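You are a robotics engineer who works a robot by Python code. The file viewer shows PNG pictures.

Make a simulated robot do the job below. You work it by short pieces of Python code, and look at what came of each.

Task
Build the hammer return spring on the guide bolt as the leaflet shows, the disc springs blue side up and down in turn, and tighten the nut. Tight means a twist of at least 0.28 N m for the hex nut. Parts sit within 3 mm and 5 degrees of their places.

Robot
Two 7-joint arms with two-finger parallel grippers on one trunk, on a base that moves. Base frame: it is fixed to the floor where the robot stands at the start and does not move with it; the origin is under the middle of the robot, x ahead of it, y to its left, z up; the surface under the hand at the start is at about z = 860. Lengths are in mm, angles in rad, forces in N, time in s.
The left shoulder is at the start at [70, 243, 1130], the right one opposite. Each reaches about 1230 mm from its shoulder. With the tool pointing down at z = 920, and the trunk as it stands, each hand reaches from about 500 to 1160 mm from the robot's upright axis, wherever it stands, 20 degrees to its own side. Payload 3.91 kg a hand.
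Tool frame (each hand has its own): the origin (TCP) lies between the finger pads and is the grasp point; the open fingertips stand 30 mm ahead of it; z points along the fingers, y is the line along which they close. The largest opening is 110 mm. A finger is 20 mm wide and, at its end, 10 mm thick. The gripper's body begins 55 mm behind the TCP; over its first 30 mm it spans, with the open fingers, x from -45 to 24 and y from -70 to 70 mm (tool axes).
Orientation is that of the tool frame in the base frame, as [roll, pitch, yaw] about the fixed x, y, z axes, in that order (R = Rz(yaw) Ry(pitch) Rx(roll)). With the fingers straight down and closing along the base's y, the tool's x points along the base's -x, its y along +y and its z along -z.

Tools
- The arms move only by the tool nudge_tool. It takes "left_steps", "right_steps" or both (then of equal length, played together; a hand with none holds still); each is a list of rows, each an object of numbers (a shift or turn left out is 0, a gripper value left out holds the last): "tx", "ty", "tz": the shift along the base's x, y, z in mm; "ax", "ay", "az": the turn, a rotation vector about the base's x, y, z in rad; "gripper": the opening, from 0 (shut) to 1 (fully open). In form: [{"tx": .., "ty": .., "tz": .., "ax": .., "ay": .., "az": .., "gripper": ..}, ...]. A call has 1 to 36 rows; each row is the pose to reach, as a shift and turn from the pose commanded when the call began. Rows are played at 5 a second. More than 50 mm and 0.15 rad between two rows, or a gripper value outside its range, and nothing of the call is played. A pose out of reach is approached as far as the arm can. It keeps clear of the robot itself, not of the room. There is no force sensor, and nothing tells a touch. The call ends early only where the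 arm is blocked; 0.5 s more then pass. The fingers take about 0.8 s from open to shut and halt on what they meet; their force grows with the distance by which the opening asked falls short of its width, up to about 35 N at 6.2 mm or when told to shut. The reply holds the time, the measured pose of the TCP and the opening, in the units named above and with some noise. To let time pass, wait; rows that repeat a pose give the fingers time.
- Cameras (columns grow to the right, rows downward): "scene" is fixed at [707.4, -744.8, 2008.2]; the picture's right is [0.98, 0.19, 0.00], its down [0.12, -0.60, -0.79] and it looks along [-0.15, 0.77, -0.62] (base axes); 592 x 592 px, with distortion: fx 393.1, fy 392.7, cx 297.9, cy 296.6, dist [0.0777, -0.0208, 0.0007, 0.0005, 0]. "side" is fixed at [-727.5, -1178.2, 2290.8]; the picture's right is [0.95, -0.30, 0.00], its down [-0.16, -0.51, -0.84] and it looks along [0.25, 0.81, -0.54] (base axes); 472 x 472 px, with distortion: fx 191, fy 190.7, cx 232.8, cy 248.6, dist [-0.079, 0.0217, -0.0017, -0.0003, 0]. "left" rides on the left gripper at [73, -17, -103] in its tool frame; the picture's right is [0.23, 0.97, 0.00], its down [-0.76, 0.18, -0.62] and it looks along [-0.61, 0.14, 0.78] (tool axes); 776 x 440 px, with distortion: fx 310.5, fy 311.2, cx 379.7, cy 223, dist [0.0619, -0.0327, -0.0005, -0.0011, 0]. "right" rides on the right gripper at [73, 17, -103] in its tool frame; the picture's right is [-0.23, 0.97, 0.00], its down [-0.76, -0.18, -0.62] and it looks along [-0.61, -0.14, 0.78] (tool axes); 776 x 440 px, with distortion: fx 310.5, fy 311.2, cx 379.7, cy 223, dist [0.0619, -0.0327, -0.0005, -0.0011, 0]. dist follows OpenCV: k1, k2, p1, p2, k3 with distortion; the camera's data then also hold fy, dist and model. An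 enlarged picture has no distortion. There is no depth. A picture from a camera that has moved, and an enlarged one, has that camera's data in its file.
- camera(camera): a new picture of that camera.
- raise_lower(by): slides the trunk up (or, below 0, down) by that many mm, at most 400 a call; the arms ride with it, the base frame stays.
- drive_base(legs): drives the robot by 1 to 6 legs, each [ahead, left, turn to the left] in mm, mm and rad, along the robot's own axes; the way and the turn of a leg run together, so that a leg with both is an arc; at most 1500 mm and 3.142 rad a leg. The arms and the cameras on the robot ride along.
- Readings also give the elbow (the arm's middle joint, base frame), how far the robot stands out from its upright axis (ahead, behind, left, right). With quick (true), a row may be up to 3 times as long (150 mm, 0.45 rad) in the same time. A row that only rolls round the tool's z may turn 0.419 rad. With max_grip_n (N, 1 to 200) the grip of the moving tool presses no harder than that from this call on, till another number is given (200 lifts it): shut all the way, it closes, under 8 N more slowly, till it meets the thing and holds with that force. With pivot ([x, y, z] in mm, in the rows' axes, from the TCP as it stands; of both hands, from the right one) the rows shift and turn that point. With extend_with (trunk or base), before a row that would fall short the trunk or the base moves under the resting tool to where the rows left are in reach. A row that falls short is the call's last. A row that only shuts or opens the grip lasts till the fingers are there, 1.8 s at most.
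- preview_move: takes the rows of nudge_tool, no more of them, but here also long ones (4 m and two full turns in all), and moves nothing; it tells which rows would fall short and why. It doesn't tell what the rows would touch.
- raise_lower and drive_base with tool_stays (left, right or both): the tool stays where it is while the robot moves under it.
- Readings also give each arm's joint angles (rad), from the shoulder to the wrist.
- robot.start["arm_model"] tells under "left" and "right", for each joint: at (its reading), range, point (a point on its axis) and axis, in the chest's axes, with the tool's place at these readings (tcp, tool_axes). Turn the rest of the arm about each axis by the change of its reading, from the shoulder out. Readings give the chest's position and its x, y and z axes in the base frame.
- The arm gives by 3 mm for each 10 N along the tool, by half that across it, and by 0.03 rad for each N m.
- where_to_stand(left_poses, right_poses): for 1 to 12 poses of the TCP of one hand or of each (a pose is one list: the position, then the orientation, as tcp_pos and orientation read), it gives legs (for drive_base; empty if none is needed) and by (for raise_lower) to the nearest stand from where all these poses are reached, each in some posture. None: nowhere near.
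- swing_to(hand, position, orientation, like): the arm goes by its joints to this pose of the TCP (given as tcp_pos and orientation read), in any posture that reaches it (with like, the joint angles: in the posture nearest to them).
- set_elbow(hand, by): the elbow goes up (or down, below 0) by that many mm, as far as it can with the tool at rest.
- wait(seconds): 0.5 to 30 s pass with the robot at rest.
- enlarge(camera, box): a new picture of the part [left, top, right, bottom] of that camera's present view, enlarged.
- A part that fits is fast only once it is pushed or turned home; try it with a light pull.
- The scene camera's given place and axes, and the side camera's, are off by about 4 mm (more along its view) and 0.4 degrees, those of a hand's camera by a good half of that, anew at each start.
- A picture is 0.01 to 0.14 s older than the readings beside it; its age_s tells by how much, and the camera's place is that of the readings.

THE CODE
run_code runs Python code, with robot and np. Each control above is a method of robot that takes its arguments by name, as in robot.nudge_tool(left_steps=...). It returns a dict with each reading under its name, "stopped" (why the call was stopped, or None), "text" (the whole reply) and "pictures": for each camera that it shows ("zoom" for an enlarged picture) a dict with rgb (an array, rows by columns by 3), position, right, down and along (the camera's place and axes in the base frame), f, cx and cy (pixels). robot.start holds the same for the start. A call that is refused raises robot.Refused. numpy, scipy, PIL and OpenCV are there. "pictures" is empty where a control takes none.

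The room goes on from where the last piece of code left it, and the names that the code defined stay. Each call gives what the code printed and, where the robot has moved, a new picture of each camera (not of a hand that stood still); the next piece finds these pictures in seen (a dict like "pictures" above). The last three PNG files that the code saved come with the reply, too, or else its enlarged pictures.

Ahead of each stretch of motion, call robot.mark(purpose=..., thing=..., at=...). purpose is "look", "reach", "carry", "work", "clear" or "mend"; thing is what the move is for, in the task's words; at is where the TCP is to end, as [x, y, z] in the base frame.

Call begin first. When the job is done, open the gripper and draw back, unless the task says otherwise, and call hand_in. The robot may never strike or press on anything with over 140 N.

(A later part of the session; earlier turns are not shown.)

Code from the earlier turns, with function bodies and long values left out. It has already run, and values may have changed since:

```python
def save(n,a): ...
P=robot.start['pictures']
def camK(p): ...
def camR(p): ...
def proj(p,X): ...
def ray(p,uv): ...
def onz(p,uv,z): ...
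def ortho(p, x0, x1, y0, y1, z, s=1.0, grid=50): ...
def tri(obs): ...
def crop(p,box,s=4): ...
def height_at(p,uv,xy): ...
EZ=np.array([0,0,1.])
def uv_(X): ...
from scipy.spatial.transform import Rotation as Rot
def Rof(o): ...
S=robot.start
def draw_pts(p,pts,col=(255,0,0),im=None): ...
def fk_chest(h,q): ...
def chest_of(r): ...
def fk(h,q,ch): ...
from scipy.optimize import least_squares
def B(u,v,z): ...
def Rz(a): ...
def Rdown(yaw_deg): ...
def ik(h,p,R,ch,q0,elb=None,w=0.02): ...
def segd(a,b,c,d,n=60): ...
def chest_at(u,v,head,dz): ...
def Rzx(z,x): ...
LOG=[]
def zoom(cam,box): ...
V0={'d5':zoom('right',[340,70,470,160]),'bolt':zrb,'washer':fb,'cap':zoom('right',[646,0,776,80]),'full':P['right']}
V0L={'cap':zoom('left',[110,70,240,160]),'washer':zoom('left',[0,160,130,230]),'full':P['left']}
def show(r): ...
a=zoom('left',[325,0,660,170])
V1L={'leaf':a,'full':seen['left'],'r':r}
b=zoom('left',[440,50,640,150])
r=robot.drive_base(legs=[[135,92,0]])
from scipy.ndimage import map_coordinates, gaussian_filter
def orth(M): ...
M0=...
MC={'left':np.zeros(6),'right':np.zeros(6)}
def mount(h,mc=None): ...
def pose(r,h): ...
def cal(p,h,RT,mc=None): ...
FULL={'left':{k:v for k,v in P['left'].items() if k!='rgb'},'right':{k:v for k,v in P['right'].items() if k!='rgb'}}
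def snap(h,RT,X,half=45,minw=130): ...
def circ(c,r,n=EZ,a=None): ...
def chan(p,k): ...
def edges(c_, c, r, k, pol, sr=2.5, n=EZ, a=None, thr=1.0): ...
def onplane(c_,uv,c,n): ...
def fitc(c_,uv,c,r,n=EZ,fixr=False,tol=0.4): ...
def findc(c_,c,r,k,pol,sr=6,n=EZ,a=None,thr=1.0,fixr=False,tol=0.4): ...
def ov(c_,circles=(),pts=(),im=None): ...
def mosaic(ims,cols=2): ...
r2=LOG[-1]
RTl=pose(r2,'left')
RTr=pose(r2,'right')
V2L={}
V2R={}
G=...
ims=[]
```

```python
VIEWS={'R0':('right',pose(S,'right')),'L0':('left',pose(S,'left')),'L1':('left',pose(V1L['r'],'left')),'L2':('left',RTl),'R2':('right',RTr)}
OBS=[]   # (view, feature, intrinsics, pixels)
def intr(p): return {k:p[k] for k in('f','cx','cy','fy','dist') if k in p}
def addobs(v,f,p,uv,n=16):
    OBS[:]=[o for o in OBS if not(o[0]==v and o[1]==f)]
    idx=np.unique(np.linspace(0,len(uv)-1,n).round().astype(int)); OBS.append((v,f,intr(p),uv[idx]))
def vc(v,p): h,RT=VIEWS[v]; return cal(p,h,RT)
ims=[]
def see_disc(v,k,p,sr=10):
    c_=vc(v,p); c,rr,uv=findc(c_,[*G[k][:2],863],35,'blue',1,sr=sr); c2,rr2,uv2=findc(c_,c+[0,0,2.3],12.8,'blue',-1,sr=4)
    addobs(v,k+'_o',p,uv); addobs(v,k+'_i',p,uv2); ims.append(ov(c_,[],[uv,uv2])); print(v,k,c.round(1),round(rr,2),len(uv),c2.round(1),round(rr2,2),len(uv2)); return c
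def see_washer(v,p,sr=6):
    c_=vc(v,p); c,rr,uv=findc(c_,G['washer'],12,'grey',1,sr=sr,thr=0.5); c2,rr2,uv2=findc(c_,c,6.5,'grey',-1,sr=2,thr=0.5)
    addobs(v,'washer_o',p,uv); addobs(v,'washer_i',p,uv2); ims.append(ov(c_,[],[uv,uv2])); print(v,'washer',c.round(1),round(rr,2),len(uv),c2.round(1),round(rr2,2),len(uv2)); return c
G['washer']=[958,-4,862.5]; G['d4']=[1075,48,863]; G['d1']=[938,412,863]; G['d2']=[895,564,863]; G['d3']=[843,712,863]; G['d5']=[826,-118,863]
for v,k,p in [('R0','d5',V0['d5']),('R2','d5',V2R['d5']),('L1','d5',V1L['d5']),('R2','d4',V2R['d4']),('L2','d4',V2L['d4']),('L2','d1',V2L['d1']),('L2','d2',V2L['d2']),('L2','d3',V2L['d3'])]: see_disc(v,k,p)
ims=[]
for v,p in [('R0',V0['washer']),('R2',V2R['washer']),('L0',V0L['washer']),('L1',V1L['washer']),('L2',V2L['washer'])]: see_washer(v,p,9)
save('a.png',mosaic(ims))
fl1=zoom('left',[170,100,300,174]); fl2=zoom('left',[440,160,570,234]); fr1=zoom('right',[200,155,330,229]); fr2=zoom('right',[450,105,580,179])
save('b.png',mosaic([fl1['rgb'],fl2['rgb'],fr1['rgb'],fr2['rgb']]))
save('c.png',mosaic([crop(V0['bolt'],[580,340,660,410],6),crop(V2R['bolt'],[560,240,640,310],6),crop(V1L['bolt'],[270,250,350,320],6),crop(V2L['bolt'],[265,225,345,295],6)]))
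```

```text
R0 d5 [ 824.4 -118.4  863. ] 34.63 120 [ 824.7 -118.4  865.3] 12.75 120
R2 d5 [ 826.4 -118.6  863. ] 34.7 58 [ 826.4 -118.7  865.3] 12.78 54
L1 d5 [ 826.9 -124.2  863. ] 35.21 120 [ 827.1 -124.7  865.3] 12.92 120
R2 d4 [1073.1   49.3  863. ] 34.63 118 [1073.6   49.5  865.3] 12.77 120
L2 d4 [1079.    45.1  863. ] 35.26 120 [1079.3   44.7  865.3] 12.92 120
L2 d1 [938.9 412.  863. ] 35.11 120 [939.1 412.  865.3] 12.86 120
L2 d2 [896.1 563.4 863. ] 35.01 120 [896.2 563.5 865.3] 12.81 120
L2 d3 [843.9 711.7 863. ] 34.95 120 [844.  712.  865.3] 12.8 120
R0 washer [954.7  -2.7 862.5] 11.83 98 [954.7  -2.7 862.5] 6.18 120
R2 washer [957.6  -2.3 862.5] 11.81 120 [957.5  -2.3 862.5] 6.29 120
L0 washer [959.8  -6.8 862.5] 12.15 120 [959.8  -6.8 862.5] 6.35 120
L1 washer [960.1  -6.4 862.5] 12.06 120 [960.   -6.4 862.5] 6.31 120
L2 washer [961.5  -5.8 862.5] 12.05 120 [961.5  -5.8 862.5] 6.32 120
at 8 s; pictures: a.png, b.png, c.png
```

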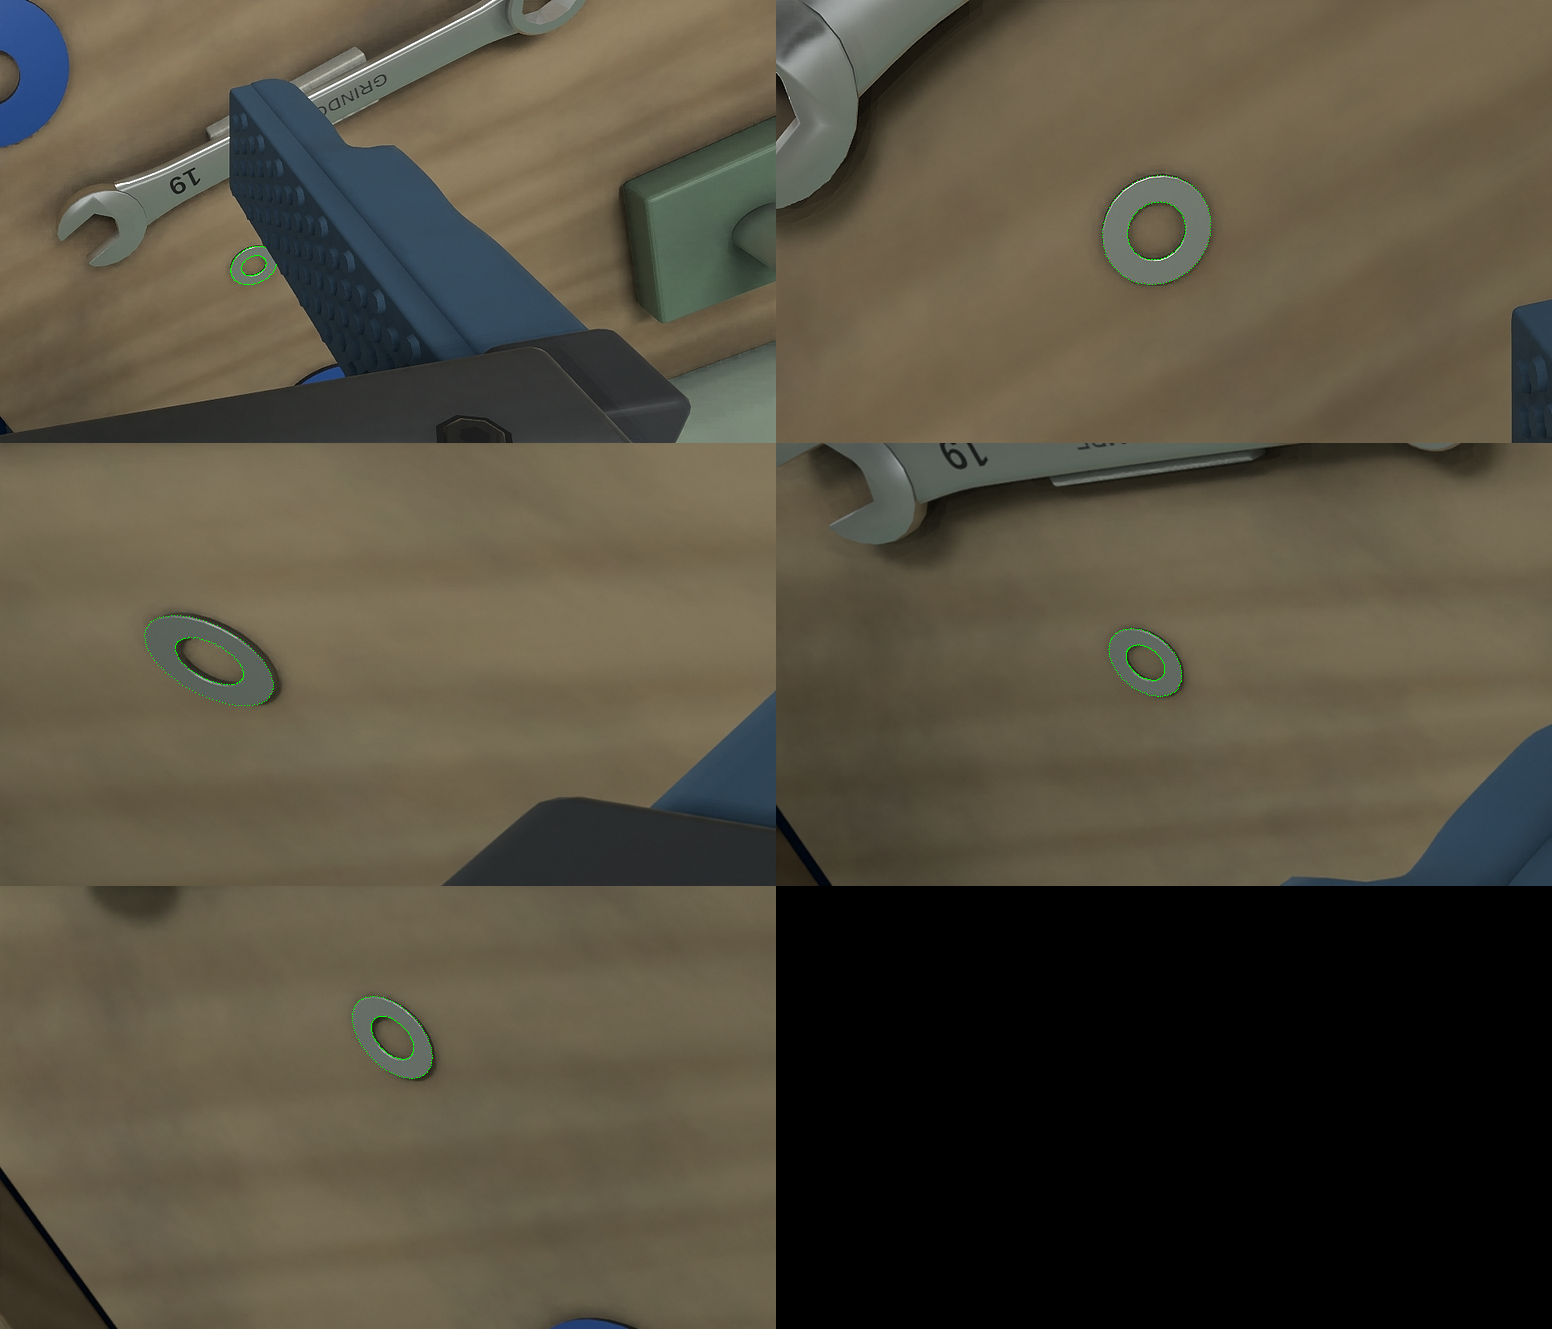

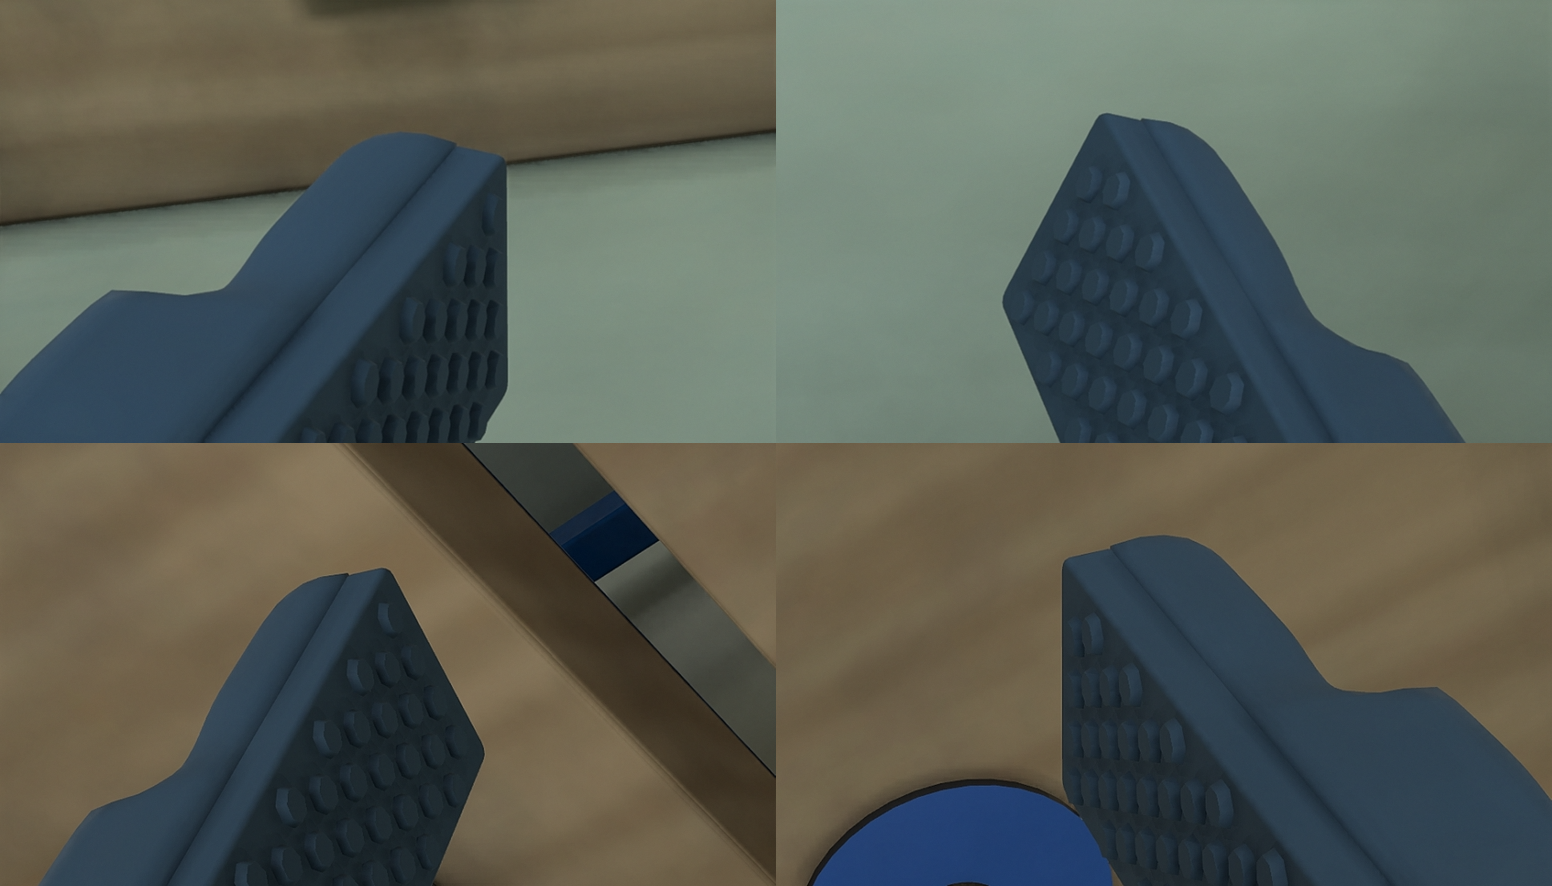

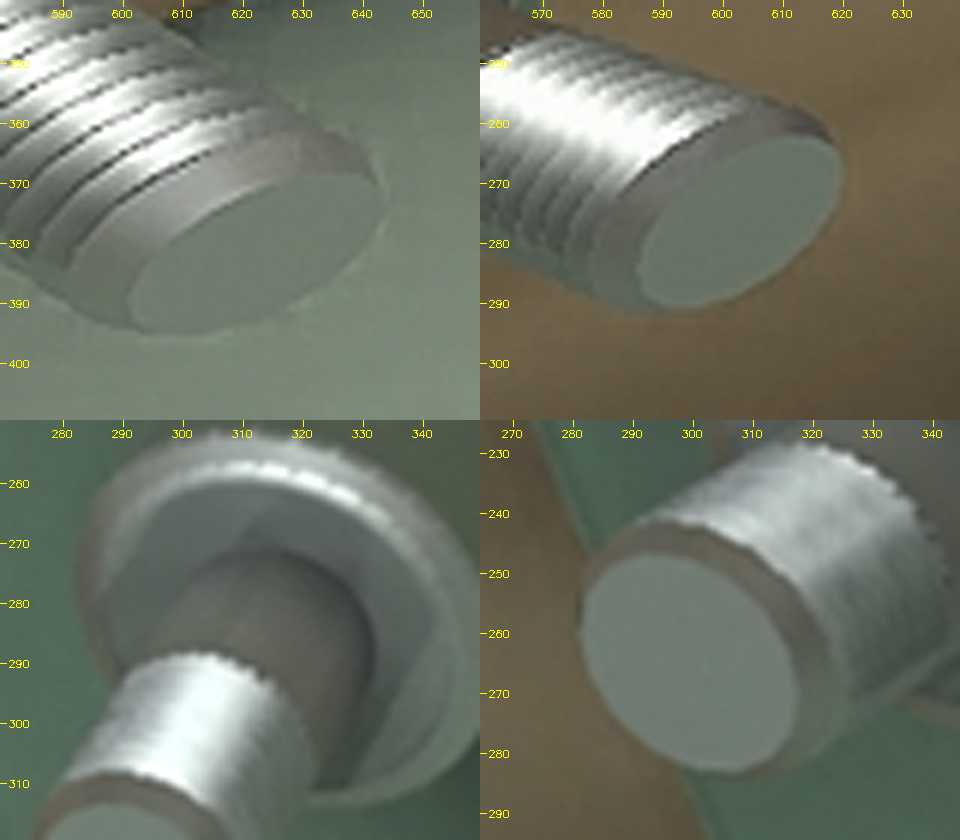

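```python
PTS=[('R0','top',intr(V0['bolt']),[621.8,381.7]),('R2','top',intr(V2R['bolt']),[603,276.3]),('L2','top',intr(V2L['bolt']),[299.3,264.8])]
TIP=[('left',intr(fl1),[506,156],1,-1),('left',intr(fl1),[508,390],-1,-1),('left',intr(fl2),[326,112],1,1),('left',intr(fl2),[225,302],-1,1),
     ('right',intr(fr1),[388,124],1,-1),('right',intr(fr1),[486,311],-1,-1),('right',intr(fr2),[287,116],1,1),('right',intr(fr2),[286,342],-1,1)]
def nrm(K,uv):
    c=dict(K,position=np.zeros(3),right=[1,0,0],down=[0,1,0],along=[0,0,1]); return ray(c,uv)
PAR={'zt':860.,'do_z':3.,'di_z':5.3,'do_r':35.,'di_r':12.8,'w_z':2.5,'wo_r':12.,'wi_r':6.3,'tw':9.7,'tg':55.,'tz':30.,'top_x':977.,'top_y':235.,'top_z':952.}
PRI={'zt':(860,3),'do_z':(3,0.3),'w_z':(2.5,0.3),'tg':(55,0.5),'tz':(30,0.3),'tw':(10,0.5)}
for k in G: PAR[k+'_x'],PAR[k+'_y']=map(float,G[k][:2])
FE={}
for k in('d1','d2','d3','d4','d5','d6'):
    FE[k+'_o']=(k,('zt','do_z'),'do_r'); FE[k+'_i']=(k,('zt','di_z'),'di_r')
FE['washer_o']=('washer',('zt','w_z'),'wo_r'); FE['washer_i']=('washer',('zt','w_z'),'wi_r')
DV={}
def solveBA(sp=0.3,sa=0.001,verbose=True):
    used=set(['tw','tg','tz'])
    for v,f,K,uv in OBS: a,zs_,rn=FE[f]; used|={a+'_x',a+'_y',rn,*zs_}
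    for v,f,K,uv in PTS: used|={f+'_x',f+'_y',f+'_z'}
    names=sorted(used); vs=sorted({o[0] for o in OBS}|{o[0] for o in PTS})
    rays=[nrm(K,uv) for v,f,K,uv in OBS]; prays=[nrm(K,uv)[0] for v,f,K,uv in PTS]; trays=[nrm(K,uv)[0] for h,K,uv,_,_ in TIP]
    x0=np.r_[MC['left'],MC['right'],[PAR[n] for n in names],np.concatenate([DV.get(v,np.zeros(6)) for v in vs])]
    def unpack(x):
        return {'left':x[:6],'right':x[6:12]},dict(zip(names,x[12:12+len(names)])),dict(zip(vs,x[12+len(names):].reshape(-1,6)))
    def res(x,det=False):
        mc,p,dv=unpack(x); out=[]; mm={h:mount(h,mc[h]) for h in mc}; cams={}; D=[]
        for v in vs:
            h,(R,T)=VIEWS[v]; R=Rot.from_rotvec(dv[v][3:]).as_matrix()@R; T=T+dv[v][:3]
            cams[v]=(mm[h][0]@R.T,T+R@mm[h][1]); out+= [dv[v][:3]/sp,dv[v][3:]/sa]
        for (v,f,K,uv),rr in zip(OBS,rays):
            A,o=cams[v]; a,zs_,rn=FE[f]; z=sum(p[n] for n in zs_); d=rr@A; t=(z-o[2])/d[:,2]; X=o+d*t[:,None]
            e=np.hypot(X[:,0]-p[a+'_x'],X[:,1]-p[a+'_y'])-p[rn]; out.append(e/(0.08+t.mean()*0.0005)); D.append((v,f,round(float(np.sqrt((e**2).mean())),2)))
        for (v,f,K,uv),rr in zip(PTS,prays):
            A,o=cams[v]; d=rr@A; X=np.array([p[f+'_x'],p[f+'_y'],p[f+'_z']])-o; e=np.cross(X,d); out.append(e/(0.05+np.linalg.norm(X)*0.0003)); D.append((v,f,round(float(np.linalg.norm(e)),2)))
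        for (h,K,uv,sx,sy),rr in zip(TIP,trays):
            A,o=mm[h]; e=np.cross(np.array([sx*p['tw'],sy*p['tg'],p['tz']])-o,rr@A); out.append(e/0.15); D.append((h,'tip',round(float(np.linalg.norm(e)),2)))
        for h in mc: out+=[mc[h][:3]/2.0,mc[h][3:]/0.004]
        out.append([(p[n]-m)/s for n,(m,s) in PRI.items() if n in p])
        return D if det else np.concatenate(out)
    s=least_squares(res,x0,x_scale='jac'); mc,p,dv=unpack(s.x); MC.update(mc); PAR.update(p); DV.update(dv)
    sd=np.sqrt(np.diag(np.linalg.inv(s.jac.T@s.jac))); smc,spp,_=unpack(sd)
    if verbose:
        print('cost',round(s.cost,1),'n',len(s.fun))
        for h in mc: print(h,mc[h][:3].round(2),mc[h][3:].round(4),'sd',smc[h][:3].round(2),smc[h][3:].round(4))
        print({n:(round(float(p[n]),2),round(float(spp[n]),2)) for n in names})
        print([d for d in res(s.x,True) if d[2]>0.15])
        print({v:(dv[v][:3].round(1).tolist(),(dv[v][3:]*1000).round(1).tolist()) for v in vs})
solveBA()

def path(way,vmax=44,wmax=0.13,blend=60,n=None,ease=True):
    # way: list of (R,T); returns poses along a rounded path
    pts=[way[0]]
    def mix(a,b,t): return (Rot.from_rotvec(t*Rot.from_matrix(b[0]@a[0].T).as_rotvec()).as_matrix()@a[0], a[1]+t*(b[1]-a[1]))
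    for i in range(1,len(way)):
        a,b=pts[-1],way[i]
        if i<len(way)-1:
            c=way[i+1]; bl=blend[i-1] if isinstance(blend,(list,tuple)) else blend
            la=np.linalg.norm(b[1]-a[1]); lc=np.linalg.norm(c[1]-b[1])
            p0=mix(b,a,min(0.95 if i>1 else 0.7,bl/max(la,1e-6))); p2=mix(b,c,min(0.5 if i<len(way)-2 else 0.7,bl/max(lc,1e-6)))
            pts+=[mix(a,p0,t) for t in np.linspace(0,1,15)[1:]]
            pts+=[mix(mix(p0,b,t),mix(b,p2,t),t) for t in np.linspace(0,1,15)[1:]]
        else: pts+=[mix(a,b,t) for t in np.linspace(0,1,15)[1:]]
    cost=np.r_[0,np.cumsum([max(np.linalg.norm(b[1]-a[1])/vmax,np.linalg.norm(Rot.from_matrix(b[0]@a[0].T).as_rotvec())/wmax,1e-6) for a,b in zip(pts,pts[1:])])]
    L=cost[-1]; nmin=int(np.ceil(L+(2.0 if ease else 0))); n=max(n or 0,nmin)
    k=np.arange(n)+0.5; sp_=np.minimum(1,np.minimum(k,n-k)/2.0) if ease else np.ones(n); s=np.cumsum(sp_)/sp_.sum()*L
    out=[]
    for si in s:
        j=min(max(np.searchsorted(cost,si),1),len(pts)-1); out.append(mix(pts[j-1],pts[j],(si-cost[j-1])/(cost[j]-cost[j-1])))
    return out
def rows(ps,RT0,grip=None,g0=None):
    out=[]
    for i,(R,T) in enumerate(ps):
        d=T-RT0[1]; a=Rot.from_matrix(R@RT0[0].T).as_rotvec()
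        row=dict(tx=float(d[0]),ty=float(d[1]),tz=float(d[2]),ax=float(a[0]),ay=float(a[1]),az=float(a[2]))
        if grip is not None: row['gripper']=float(grip if np.isscalar(grip) else grip[i])
        out.append(row)
    return out
def now(h): return pose(LOG[-1],h)
def go(left=None,right=None,gl=None,gr=None,max_grip_n=None,quiet=False,**kw):
    W={h:[now(h)]+[(np.array(R),np.array(T,float)) for R,T in w] for h,w in(('left',left),('right',right)) if w is not None}
    n=max(len(path(w,**kw)) for w in W.values()); kw=dict(kw,n=n); args={}
    for h,g in(('left',gl),('right',gr)):
        if h in W: args[h+'_steps']=rows(path(W[h],**kw),now(h),g)
    if max_grip_n is not None: args['max_grip_n']=max_grip_n
    r=robot.nudge_tool(**args); LOG.append(r)
    for h in W:
        R,T=pose(r,h); print(h,'rows',n,'at',T,'err',(T-W[h][-1][1]).round(1),(1000*Rot.from_matrix(R@W[h][-1][0].T).as_rotvec()).round(0),'gap',r[h+'_finger_gap'],'stopped',r['stopped'])
        if not quiet: print('   q',r[h+'_joint angles'],'elbow',r[h+'_elbow'],'chest z',r['chest position'][2],'t',r['time'])
    return r
zsb=zoom('scene',[285,340,385,440]); save('a.png',zsb['rgb'])
zsb2=zoom('scene',[345,340,445,440])
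```

```text
cost 19.1 n 497
left [-1.34  0.79  2.21] [-0.0026  0.0035 -0.0028] sd [0.49 0.22 0.83] [0.0009 0.0013 0.0009]
right [-0.3  -0.4  -1.69] [-0.0028 -0.0012  0.0021] sd [0.5  0.39 0.86] [0.0019 0.0018 0.0013]
{'d1_x': (936.51, 0.85), 'd1_y': (415.06, 0.4), 'd2_x': (893.72, 0.91), 'd2_y': (566.12, 0.48), 'd3_x': (841.53, 0.99), 'd3_y': (714.32, 0.64), 'd4_x': (1076.0, 0.9), 'd4_y': (50.4, 0.62), 'd5_x': (826.71, 0.64), 'd5_y': (-118.39, 0.49), 'di_r': (12.83, 0.04), 'di_z': (6.46, 0.25), 'do_r': (34.97, 0.05), 'do_z': (3.39, 0.23), 'tg': (55.3, 0.34), 'top_x': (978.12, 0.78), 'top_y': (231.59, 0.51), 'top_z': (956.66, 1.06), 'tw': (9.64, 0.08), 'tz': (29.97, 0.3), 'w_z': (2.09, 0.23), 'washer_x': (959.48, 0.76), 'washer_y': (-1.41, 0.53), 'wi_r': (6.31, 0.04), 'wo_r': (11.98, 0.04), 'zt': (858.19, 1.08)}
[('left', 'tip', 0.18), ('right', 'tip', 0.2)]
{'L0': ([0.1, 0.1, 0.0], [0.2, -0.3, 0.8]), 'L1': ([0.1, 0.0, -0.0], [0.5, -0.8, -0.2]), 'L2': ([-0.2, -0.1, 0.0], [0.0, 1.3, -1.4]), 'R0': ([0.1, -0.2, 0.1], [-0.6, -0.7, 0.3]), 'R2': ([-0.1, 0.1, -0.2], [0.3, 0.7, 0.2])}
at 8 s; pictures: a.png
```

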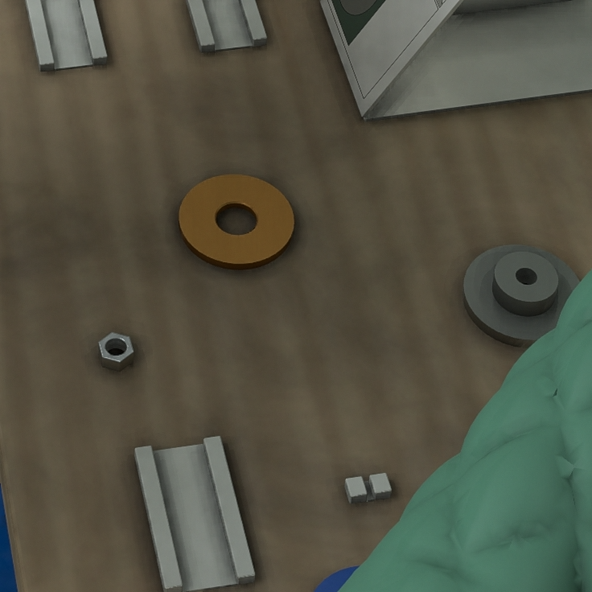

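```python
print(onz(zsb,[[237,218]],865),onz(zsb,[[116,346]],870),onz(zsb,[[526,276]],884))
pb=onz(zsb,[[237,218]],865)+[4.5,-11,0]
RP=Rdown(-45)
robot.mark(purpose='reach',thing='brass seat washer',at=[float(pb[0]),float(pb[1]),890])
r=go(right=[(RP,[pb[0]+20,pb[1]-20,1030]),(RP,[pb[0],pb[1],950])],gr=0.86)
VIEWS['R3']=('right',now('right'))
p=snap('right',now('right'),pb,50); c_=vc('R3',p)
c,rr,uv=findc(c_,[pb[0],pb[1],863.5],37.5,'brass',1,sr=8); c2,rr2,uv2=findc(c_,c,12.8,'brass',-1,sr=4); print(c,rr,len(uv),c2,rr2,len(uv2))
V3={'brass':p}; save('a.png',ov(c_,[],[uv,uv2]))
```

```text
[620.46785523 235.10799224 865.        ] [563.66055955 119.64176117 870.        ] [799.81031367 207.1792503  884.        ]
right rows 13 at [624.  221.3 951.7] err [-1.  -2.8  1.7] [-3. -2. -3.] gap 95.0 stopped None
   q [0.986, 0.305, -1.627, 1.993, -2.183, 1.592, -1.005] elbow [646.4, -279.5, 1157.2] chest z 1448.4 t 11.6
[628.2531758  220.10793978 863.5       ] 36.16318476593247 98 [627.29536322 221.08578938 863.5       ] 12.064374389398337 96
at 12 s; pictures: scene, right, side, a.png
```

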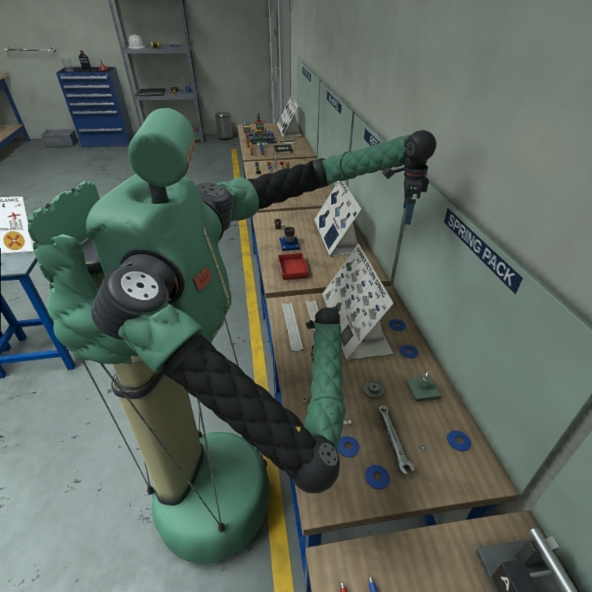

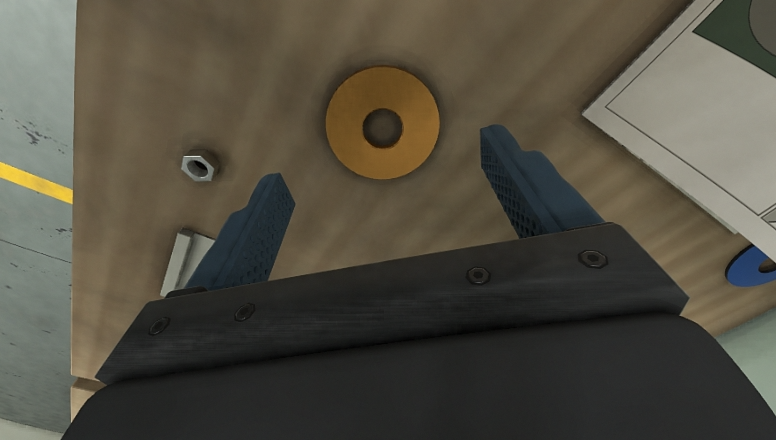

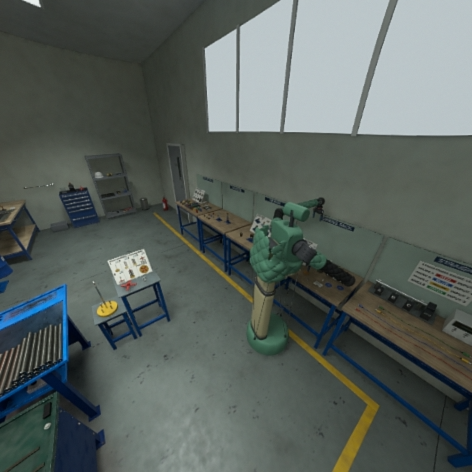

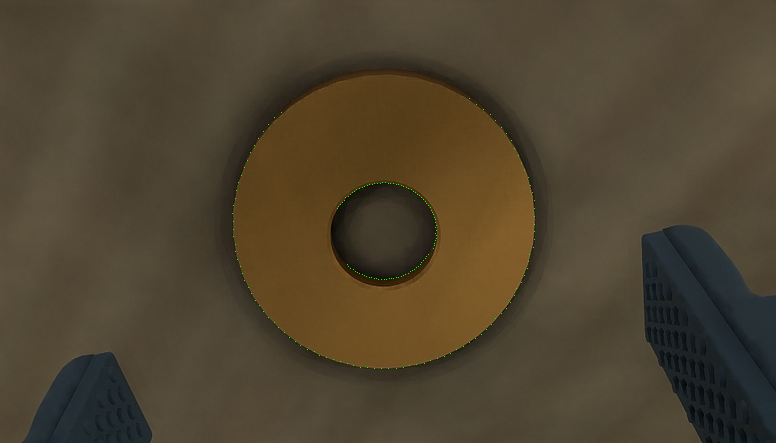

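```python
_chan0=chan
def chan(p,k):
    if k=='rg':
        a=p['rgb'].astype(float); return gaussian_filter(a[...,1]+0.3*a[...,0],0.8)
    return _chan0(p,k)
c,rr,uv=findc(c_,[628,220,863.5],36.2,'rg',1,sr=3,tol=0.2); c2,rr2,uv2=findc(c_,c,12.8,'rg',-1,sr=2,tol=0.2); print(c,rr,len(uv),c2,rr2,len(uv2))
save('a.png',ov(c_,[],[uv,uv2]))
R,T=now('right'); print((R.T@(p['position']-T)).round(2),(R.T@(seen['right']['position']-T)).round(2))
PAR.update(brass_x=c[0],brass_y=c[1],b_z=5.,bo_r=rr,bi_r=rr2); PRI['b_z']=(5,1)
FE['brass_o']=('brass',('zt','b_z'),'bo_r'); FE['brass_i']=('brass',('zt','b_z'),'bi_r')
addobs('R3','brass_o',p,uv); addobs('R3','brass_i',p,uv2)
V3['nut']=zoom('right',[135,130,265,204]); save('b.png',V3['nut']['rgb'])
V3['d1']=zoom('right',[646,225,776,299]); V3['full']=seen['right']
print(onz(vc('R3',seen['right']),[[200,168]],869), onz(vc('R3',seen['right']),[[582,114]],860))
```

```text
[628.25520484 220.07459132 863.5       ] 36.076444521221866 120 [627.98022006 220.28949673 863.5       ] 12.846166314627533 109
[  74.29   17.47 -103.05] [  74.29   17.47 -103.05]
[572.21015511 109.7774543  869.        ] [699.62037754 322.26408854 860.        ]
at 12 s; pictures: a.png, b.png
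```

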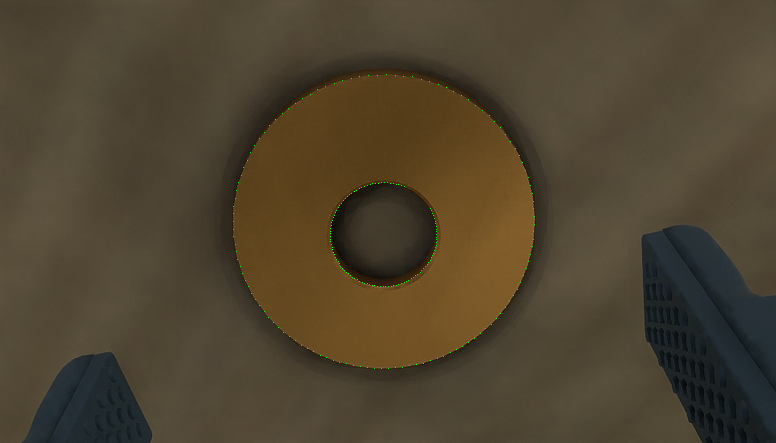

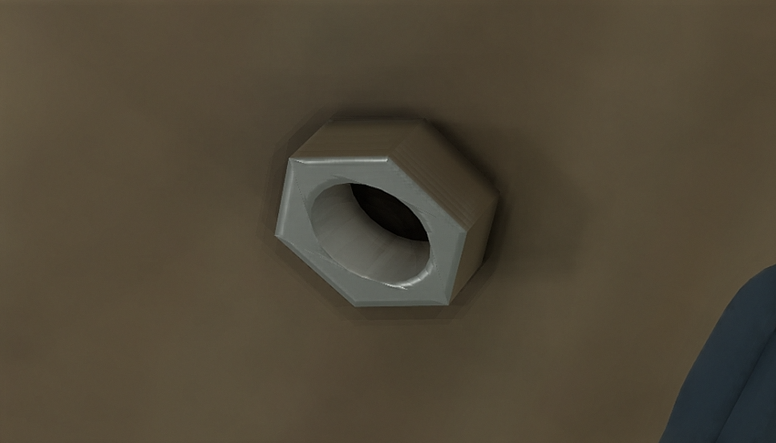

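```python
robot.mark(purpose='reach',thing='brass seat washer',at=[628.2,220.1,890])
r=go(right=[(RP,[628.2,220.1,925]),(RP,[628.2,220.1,891.0])],vmax=22,blend=15)
VIEWS['R4']=('right',now('right'))
p=snap('right',now('right'),[628.2,220.1,863],48); c_=vc('R4',p)
c,rr,uv=findc(c_,[628.2,220.1,863.5],36.1,'rg',1,sr=3,tol=0.2); c2,rr2,uv2=findc(c_,c,12.85,'rg',-1,sr=2,tol=0.2); print(c,rr,len(uv),c2,rr2,len(uv2))
V4={'brass':p}; save('a.png',ov(c_,[],[uv,uv2]))
addobs('R4','brass_o',p,uv); addobs('R4','brass_i',p,uv2)
solveBA()
```

```text
right rows 5 at [628.2 221.6 896.1] err [0.  1.5 5.1] [-4.  3. 10.] gap 94.9 stopped None
   q [0.949, 0.298, -1.672, 1.909, -2.231, 1.518, -1.054] elbow [635.2, -279.1, 1142.5] chest z 1450.1 t 12.9
[626.0025178  218.66056554 863.5       ] 33.67976044876683 5 [627.48747207 219.55580849 863.5       ] 12.06167783167835 15
cost 109.9 n 562
left [-1.22  0.76  2.32] [-0.0031  0.0024 -0.0027] sd [0.49 0.22 0.83] [0.0009 0.0013 0.0009]
right [-0.17  0.41 -1.35] [ 0.0016 -0.0031  0.0041] sd [0.5  0.37 0.86] [0.0018 0.0016 0.0013]
{'b_z': (1.44, 0.89), 'bi_r': (12.94, 0.09), 'bo_r': (36.82, 0.21), 'brass_x': (629.95, 0.58), 'brass_y': (217.85, 0.49), 'd1_x': (937.77, 0.83), 'd1_y': (415.02, 0.39), 'd2_x': (894.88, 0.89), 'd2_y': (566.45, 0.47), 'd3_x': (842.56, 0.97), 'd3_y': (714.98, 0.63), 'd4_x': (1077.69, 0.88), 'd4_y': (49.37, 0.59), 'd5_x': (827.46, 0.63), 'd5_y': (-119.49, 0.47), 'di_r': (12.86, 0.04), 'di_z': (6.63, 0.25), 'do_r': (35.08, 0.05), 'do_z': (3.56, 0.23), 'tg': (55.28, 0.34), 'top_x': (979.33, 0.77), 'top_y': (231.0, 0.49), 'top_z': (955.08, 1.04), 'tw': (9.64, 0.08), 'tz': (29.94, 0.3), 'w_z': (2.23, 0.23), 'washer_x': (960.76, 0.74), 'washer_y': (-2.4, 0.51), 'wi_r': (6.33, 0.04), 'wo_r': (12.01, 0.04), 'zt': (856.56, 1.06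)}
[('R3', 'brass_o', 0.16), ('R3', 'brass_i', 0.25), ('R4', 'brass_o', 0.45), ('R4', 'brass_i', 0.24), ('left', 'tip', 0.2), ('right', 'tip', 0.18), ('right', 'tip', 0.24)]
{'L0': ([0.1, 0.1, -0.1], [0.8, -0.0, 0.9]), 'L1': ([0.0, 0.0, 0.0], [0.3, -0.8, -0.6]), 'L2': ([-0.2, -0.0, 0.1], [-0.2, 0.9, -1.3]), 'R0': ([-0.1, -0.3, 0.1], [-0.3, -0.2, 0.2]), 'R2': ([0.1, 0.1, -0.5], [0.3, 0.4, 0.3]), 'R3': ([0.3, -0.8, -1.0], [-0.4, 0.5, -0.0]), 'R4': ([-0.3, 0.8, 1.3], [-0.4, -0.5, 0.0])}
at 13 s; pictures: scene, right, side, a.png
```

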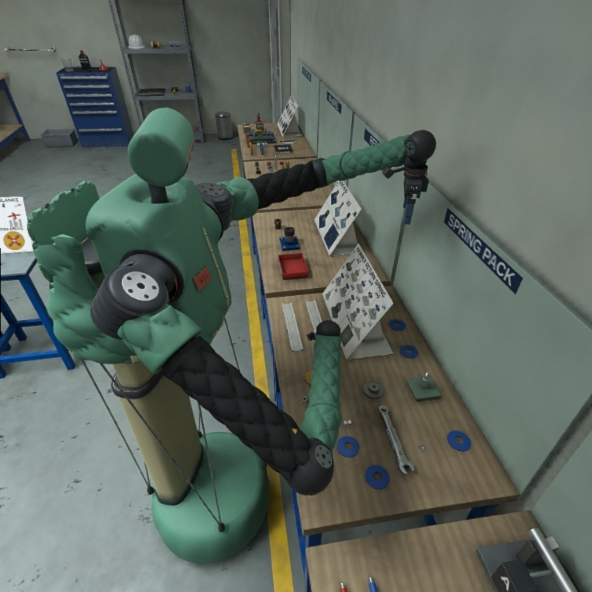

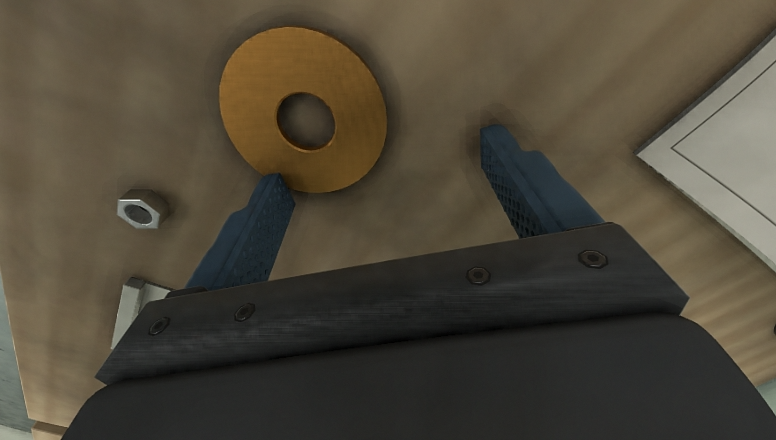

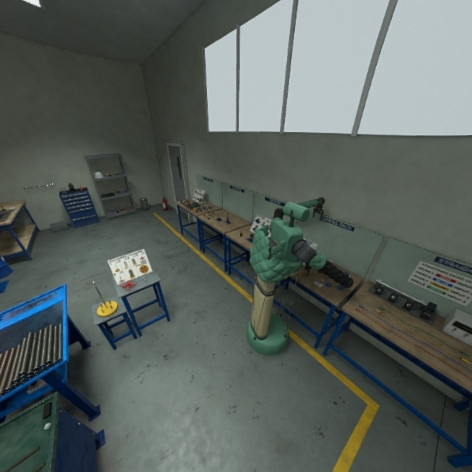

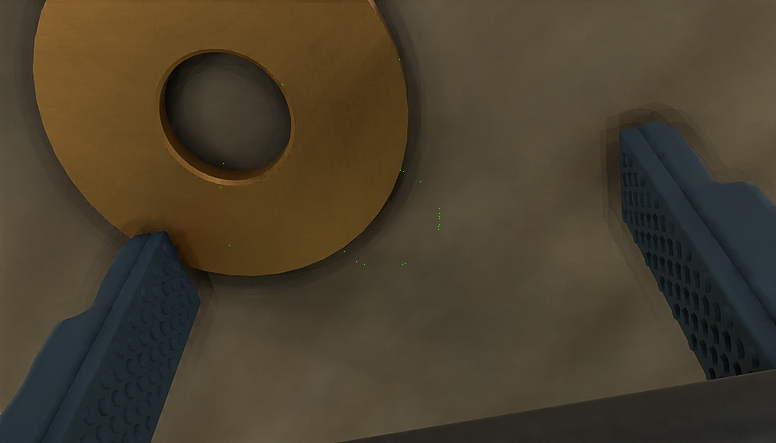

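```python
OBS[:]=[o for o in OBS if o[0]!='R4']; DV.pop('R4',None)
solveBA(verbose=False)
print([ {k:round(v,3) for k,v in x.items()} for x in rows(path([VIEWS['R3'][1],(RP,np.array([628.2,220.1,925])),(RP,np.array([628.2,220.1,891.]))],vmax=22,blend=15),VIEWS['R3'][1])])
print(LOG[-1]['text'][:900])
f4=vc('R4',seen['right']); V4['full']=seen['right']
print('nut',onz(f4,[[138,213]],869),'leaflet corner',onz(f4,[[637,153]],860),'brass',onz(f4,[[306,121]],865))
g=onz(f4,[[306,121]],865)
p=snap('right',now('right'),g,48); c_=vc('R4',p); V4['brass']=p
c,rr,uv=findc(c_,g,36.1,'rg',1,sr=3,tol=0.25); c2,rr2,uv2=findc(c_,c,12.85,'rg',-1,sr=2,tol=0.2); print(c,rr,len(uv),c2,rr2,len(uv2))
V4['nut']=zoom('right',[75,175,205,249])
save('a.png',mosaic([ov(c_,[],[uv,uv2]),V4['nut']['rgb'],zoom('right',[220,140,350,214])['rgb'],zoom('right',[430,95,560,169])['rgb']]))
save('b.png',zoom('scene',[275,330,375,430])['rgb'])
```

```text
[{'tx': 0.789, 'ty': -0.225, 'tz': -5.016, 'ax': 0.001, 'ay': 0.0, 'az': 0.001}, {'tx': 2.979, 'ty': -0.851, 'tz': -20.09, 'ax': 0.002, 'ay': 0.001, 'az': 0.002}, {'tx': 4.193, 'ty': -1.198, 'tz': -40.37, 'ax': 0.003, 'ay': 0.002, 'az': 0.003}, {'tx': 4.2, 'ty': -1.2, 'tz': -55.618, 'ax': 0.003, 'ay': 0.002, 'az': 0.003}, {'tx': 4.2, 'ty': -1.2, 'tz': -60.7, 'ax': 0.003, 'ay': 0.002, 'az': 0.003}]
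time: 12.9
left_tcp_pos: [836.7, 493.0, 1434.1]
left_orientation: [-3.139, -0.002, -3.14]
left_finger_gap: 110.0
left_joint angles: [1.372, 1.075, -0.956, 1.913, 1.623, -2.012, 0.819]
left_elbow: [487.5, 794.7, 1417.0]
right_tcp_pos: [628.2, 221.6, 896.1]
right_orientation: [-3.137, -0.001, 2.715]
right_finger_gap: 94.9
right_joint angles: [0.949, 0.298, -1.672, 1.909, -2.231, 1.518, -1.054]
right_elbow: [635.2, -279.1, 1142.5]
right joints allow a turn about the tool's z of: [4.712, -2.269]
trunk travel left (down, up): [-895.0, 45.0]
robot x, y, heading: [139.6, 89.4, 0.002]
stands out: [766.0, 270.0, 805.0, 434.0]
chest position: [148.4, 93.5, 1450.1]
chest axes: [[1.0, -0.0006, -0.008], [0.0006, 1.0, -0.0033], [0.008, 0.0033, 1.0]]
nut [570.99117584 107.55115284 869.        ] leaflet corner [699.85519072 322.50459468 860.        ] brass [589.79736568 209.93282477 865.        ]
[590.6642387  208.80304972 865.        ] 35.88902864682526 113 [590.5301272  209.11803199 865.        ] 12.757788082794633 105
at 13 s; pictures: a.png, b.png
```

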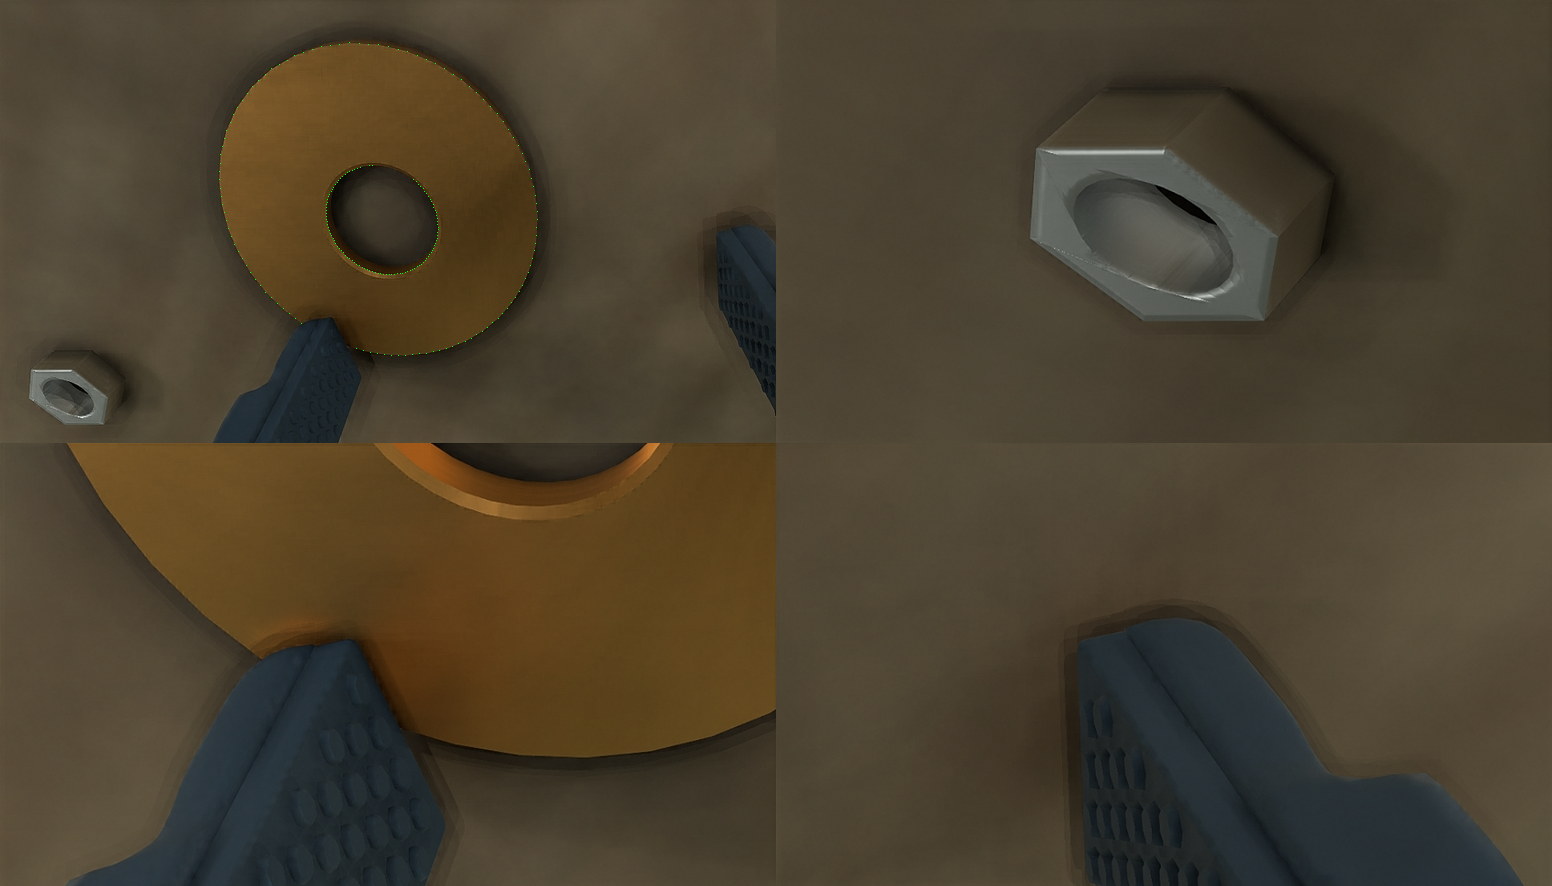

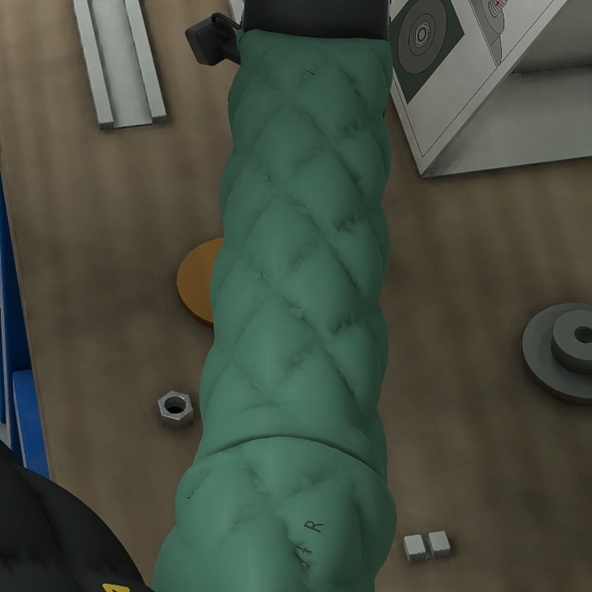

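```python
CMD={'right':(RP,np.array([628.2,220.1,891.0])),'left':now('left')}
def go(left=None,right=None,gl=None,gr=None,max_grip_n=None,quiet=False,hold=0,sync=False,**kw):
    W={}
    for h,w in(('left',left),('right',right)):
        if w is None: continue
        if sync: CMD[h]=now(h)
        W[h]=[CMD[h]]+[(np.array(R),np.array(T,float)) for R,T in w]
    n=max(len(path(w,**kw)) for w in W.values()); kw=dict(kw,n=n); args={}
    for h,g in(('left',gl),('right',gr)):
        if h in W:
            ps=path(W[h],**kw); ps+=[ps[-1]]*hold
            if callable(g): g=[g(i,len(ps),ps[i]) for i in range(len(ps))]
            args[h+'_steps']=rows(ps,CMD[h],g)
    if max_grip_n is not None: args['max_grip_n']=max_grip_n
    r=robot.nudge_tool(**args); LOG.append(r)
    for h in W:
        CMD[h]=W[h][-1]
        R,T=pose(r,h); print(h,'rows',n,'at',T,'err',(T-W[h][-1][1]).round(1),(1000*Rot.from_matrix(R@W[h][-1][0].T).as_rotvec()).round(0),'gap',r[h+'_finger_gap'],'stopped',r['stopped'])
        if not quiet: print('   q',r[h+'_joint angles'],'elbow',r[h+'_elbow'],'chest z',r['chest position'][2],'t',r['time'])
    if r['stopped']: print(r['text'][:600])
    return r
def grip(h,g,max_grip_n=None,n=1):
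    args={h+'_steps':[{'gripper':float(g)}]*n}
    if max_grip_n is not None: args['max_grip_n']=max_grip_n
    r=robot.nudge_tool(**args); LOG.append(r); R,T=pose(r,h)
    print(h,'grip at',T,'err',(T-CMD[h][1]).round(1),(1000*Rot.from_matrix(R@CMD[h][0].T).as_rotvec()).round(0),'gap',r[h+'_finger_gap'],'stopped',r['stopped'],'t',r['time']); return r
PAR.update(brass2_x=c[0],brass2_y=c[1]); FE['brass2_o']=('brass2',('zt','b_z'),'bo_r'); FE['brass2_i']=('brass2',('zt','b_z'),'bi_r')
addobs('R4','brass2_o',p,uv); addobs('R4','brass2_i',p,uv2)
PTS+=[('R3','nut',intr(V3['nut']),[370,232]),('R4','nut',intr(V4['nut']),[377,235])]; PAR.update(nut_x=571.,nut_y=108.,nut_z=870.)
PRI['zt']=(860.3,0.7); PRI['b_z']=(5.5,0.6)
solveBA()
pb=np.array([PAR['brass2_x'],PAR['brass2_y']])
robot.mark(purpose='mend',thing='brass seat washer',at=[float(pb[0]),float(pb[1]),892])
r=go(right=[(RP,[628.2,220.1,916]),(RP,[*pb,916]),(RP,[*pb,892])],vmax=16,blend=10)
```

```text
cost 37.6 n 580
left [-1.05  0.71  1.41] [-0.0026  0.0043 -0.0029] sd [0.4  0.22 0.63] [0.0009 0.0013 0.0009]
right [-0.04 -0.69 -2.68] [-0.0049  0.0002  0.0012] sd [0.39 0.36 0.63] [0.0017 0.0016 0.0013]
{'b_z': (5.73, 0.56), 'bi_r': (12.76, 0.06), 'bo_r': (35.88, 0.16), 'brass2_x': (590.25, 0.38), 'brass2_y': (209.11, 0.44), 'brass_x': (627.38, 0.43), 'brass_y': (220.8, 0.43), 'd1_x': (935.42, 0.73), 'd1_y': (415.06, 0.38), 'd2_x': (892.69, 0.8), 'd2_y': (565.94, 0.44), 'd3_x': (840.57, 0.9), 'd3_y': (713.98, 0.58), 'd4_x': (1074.65, 0.73), 'd4_y': (50.96, 0.57), 'd5_x': (825.87, 0.53), 'd5_y': (-117.77, 0.44), 'di_r': (12.81, 0.04), 'di_z': (6.39, 0.25), 'do_r': (34.91, 0.05), 'do_z': (3.31, 0.23), 'nut_x': (571.08, 0.4), 'nut_y': (110.84, 1.79), 'nut_z': (872.58, 1.75), 'tg': (55.61, 0.26), 'top_x': (977.06, 0.65), 'top_y':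 (231.89, 0.48), 'top_z': (958.23, 0.68), 'tw': (9.69, 0.07), 'tz': (29.93, 0.29), 'w_z': (2.03, 0.23), 'washer_x': (958.36, 0.62), 'washer_y': (-0.85, 0.49), 'wi_r': (6.3, 0.04), 'wo_r': (11.96, 0.04), 'zt': (859.74, 0.59)}
[('L2', 'top', 0.17), ('left', 'tip', 0.17), ('right', 'tip', 0.18)]
{'L0': ([0.1, 0.0, 0.1], [-0.1, -0.5, 0.7]), 'L1': ([0.1, 0.0, -0.0], [0.6, -0.8, -0.0]), 'L2': ([-0.2, -0.1, -0.0], [0.2, 1.5, -1.5]), 'R0': ([0.2, -0.2, 0.2], [-0.6, -1.1, 0.3]), 'R2': ([-0.2, 0.1, -0.0], [0.4, 0.8, 0.2]), 'R3': ([0.0, -0.0, 0.1], [0.0, 0.2, 0.0]), 'R4': ([-0.0, 0.0, -0.2], [0.3, 0.0, -0.0])}
right rows 8 at [589.6 211.8 895. ] err [-0.6  2.7  3. ] [-1.  4.  7.] gap 94.4 stopped None
   q [0.923, 0.323, -1.689, 1.983, -2.267, 1.536, -1.0] elbow [622.7, -291.5, 1128.4] chest z 1449.7 t 14.7
at 15 s; pictures: scene, right, side
```

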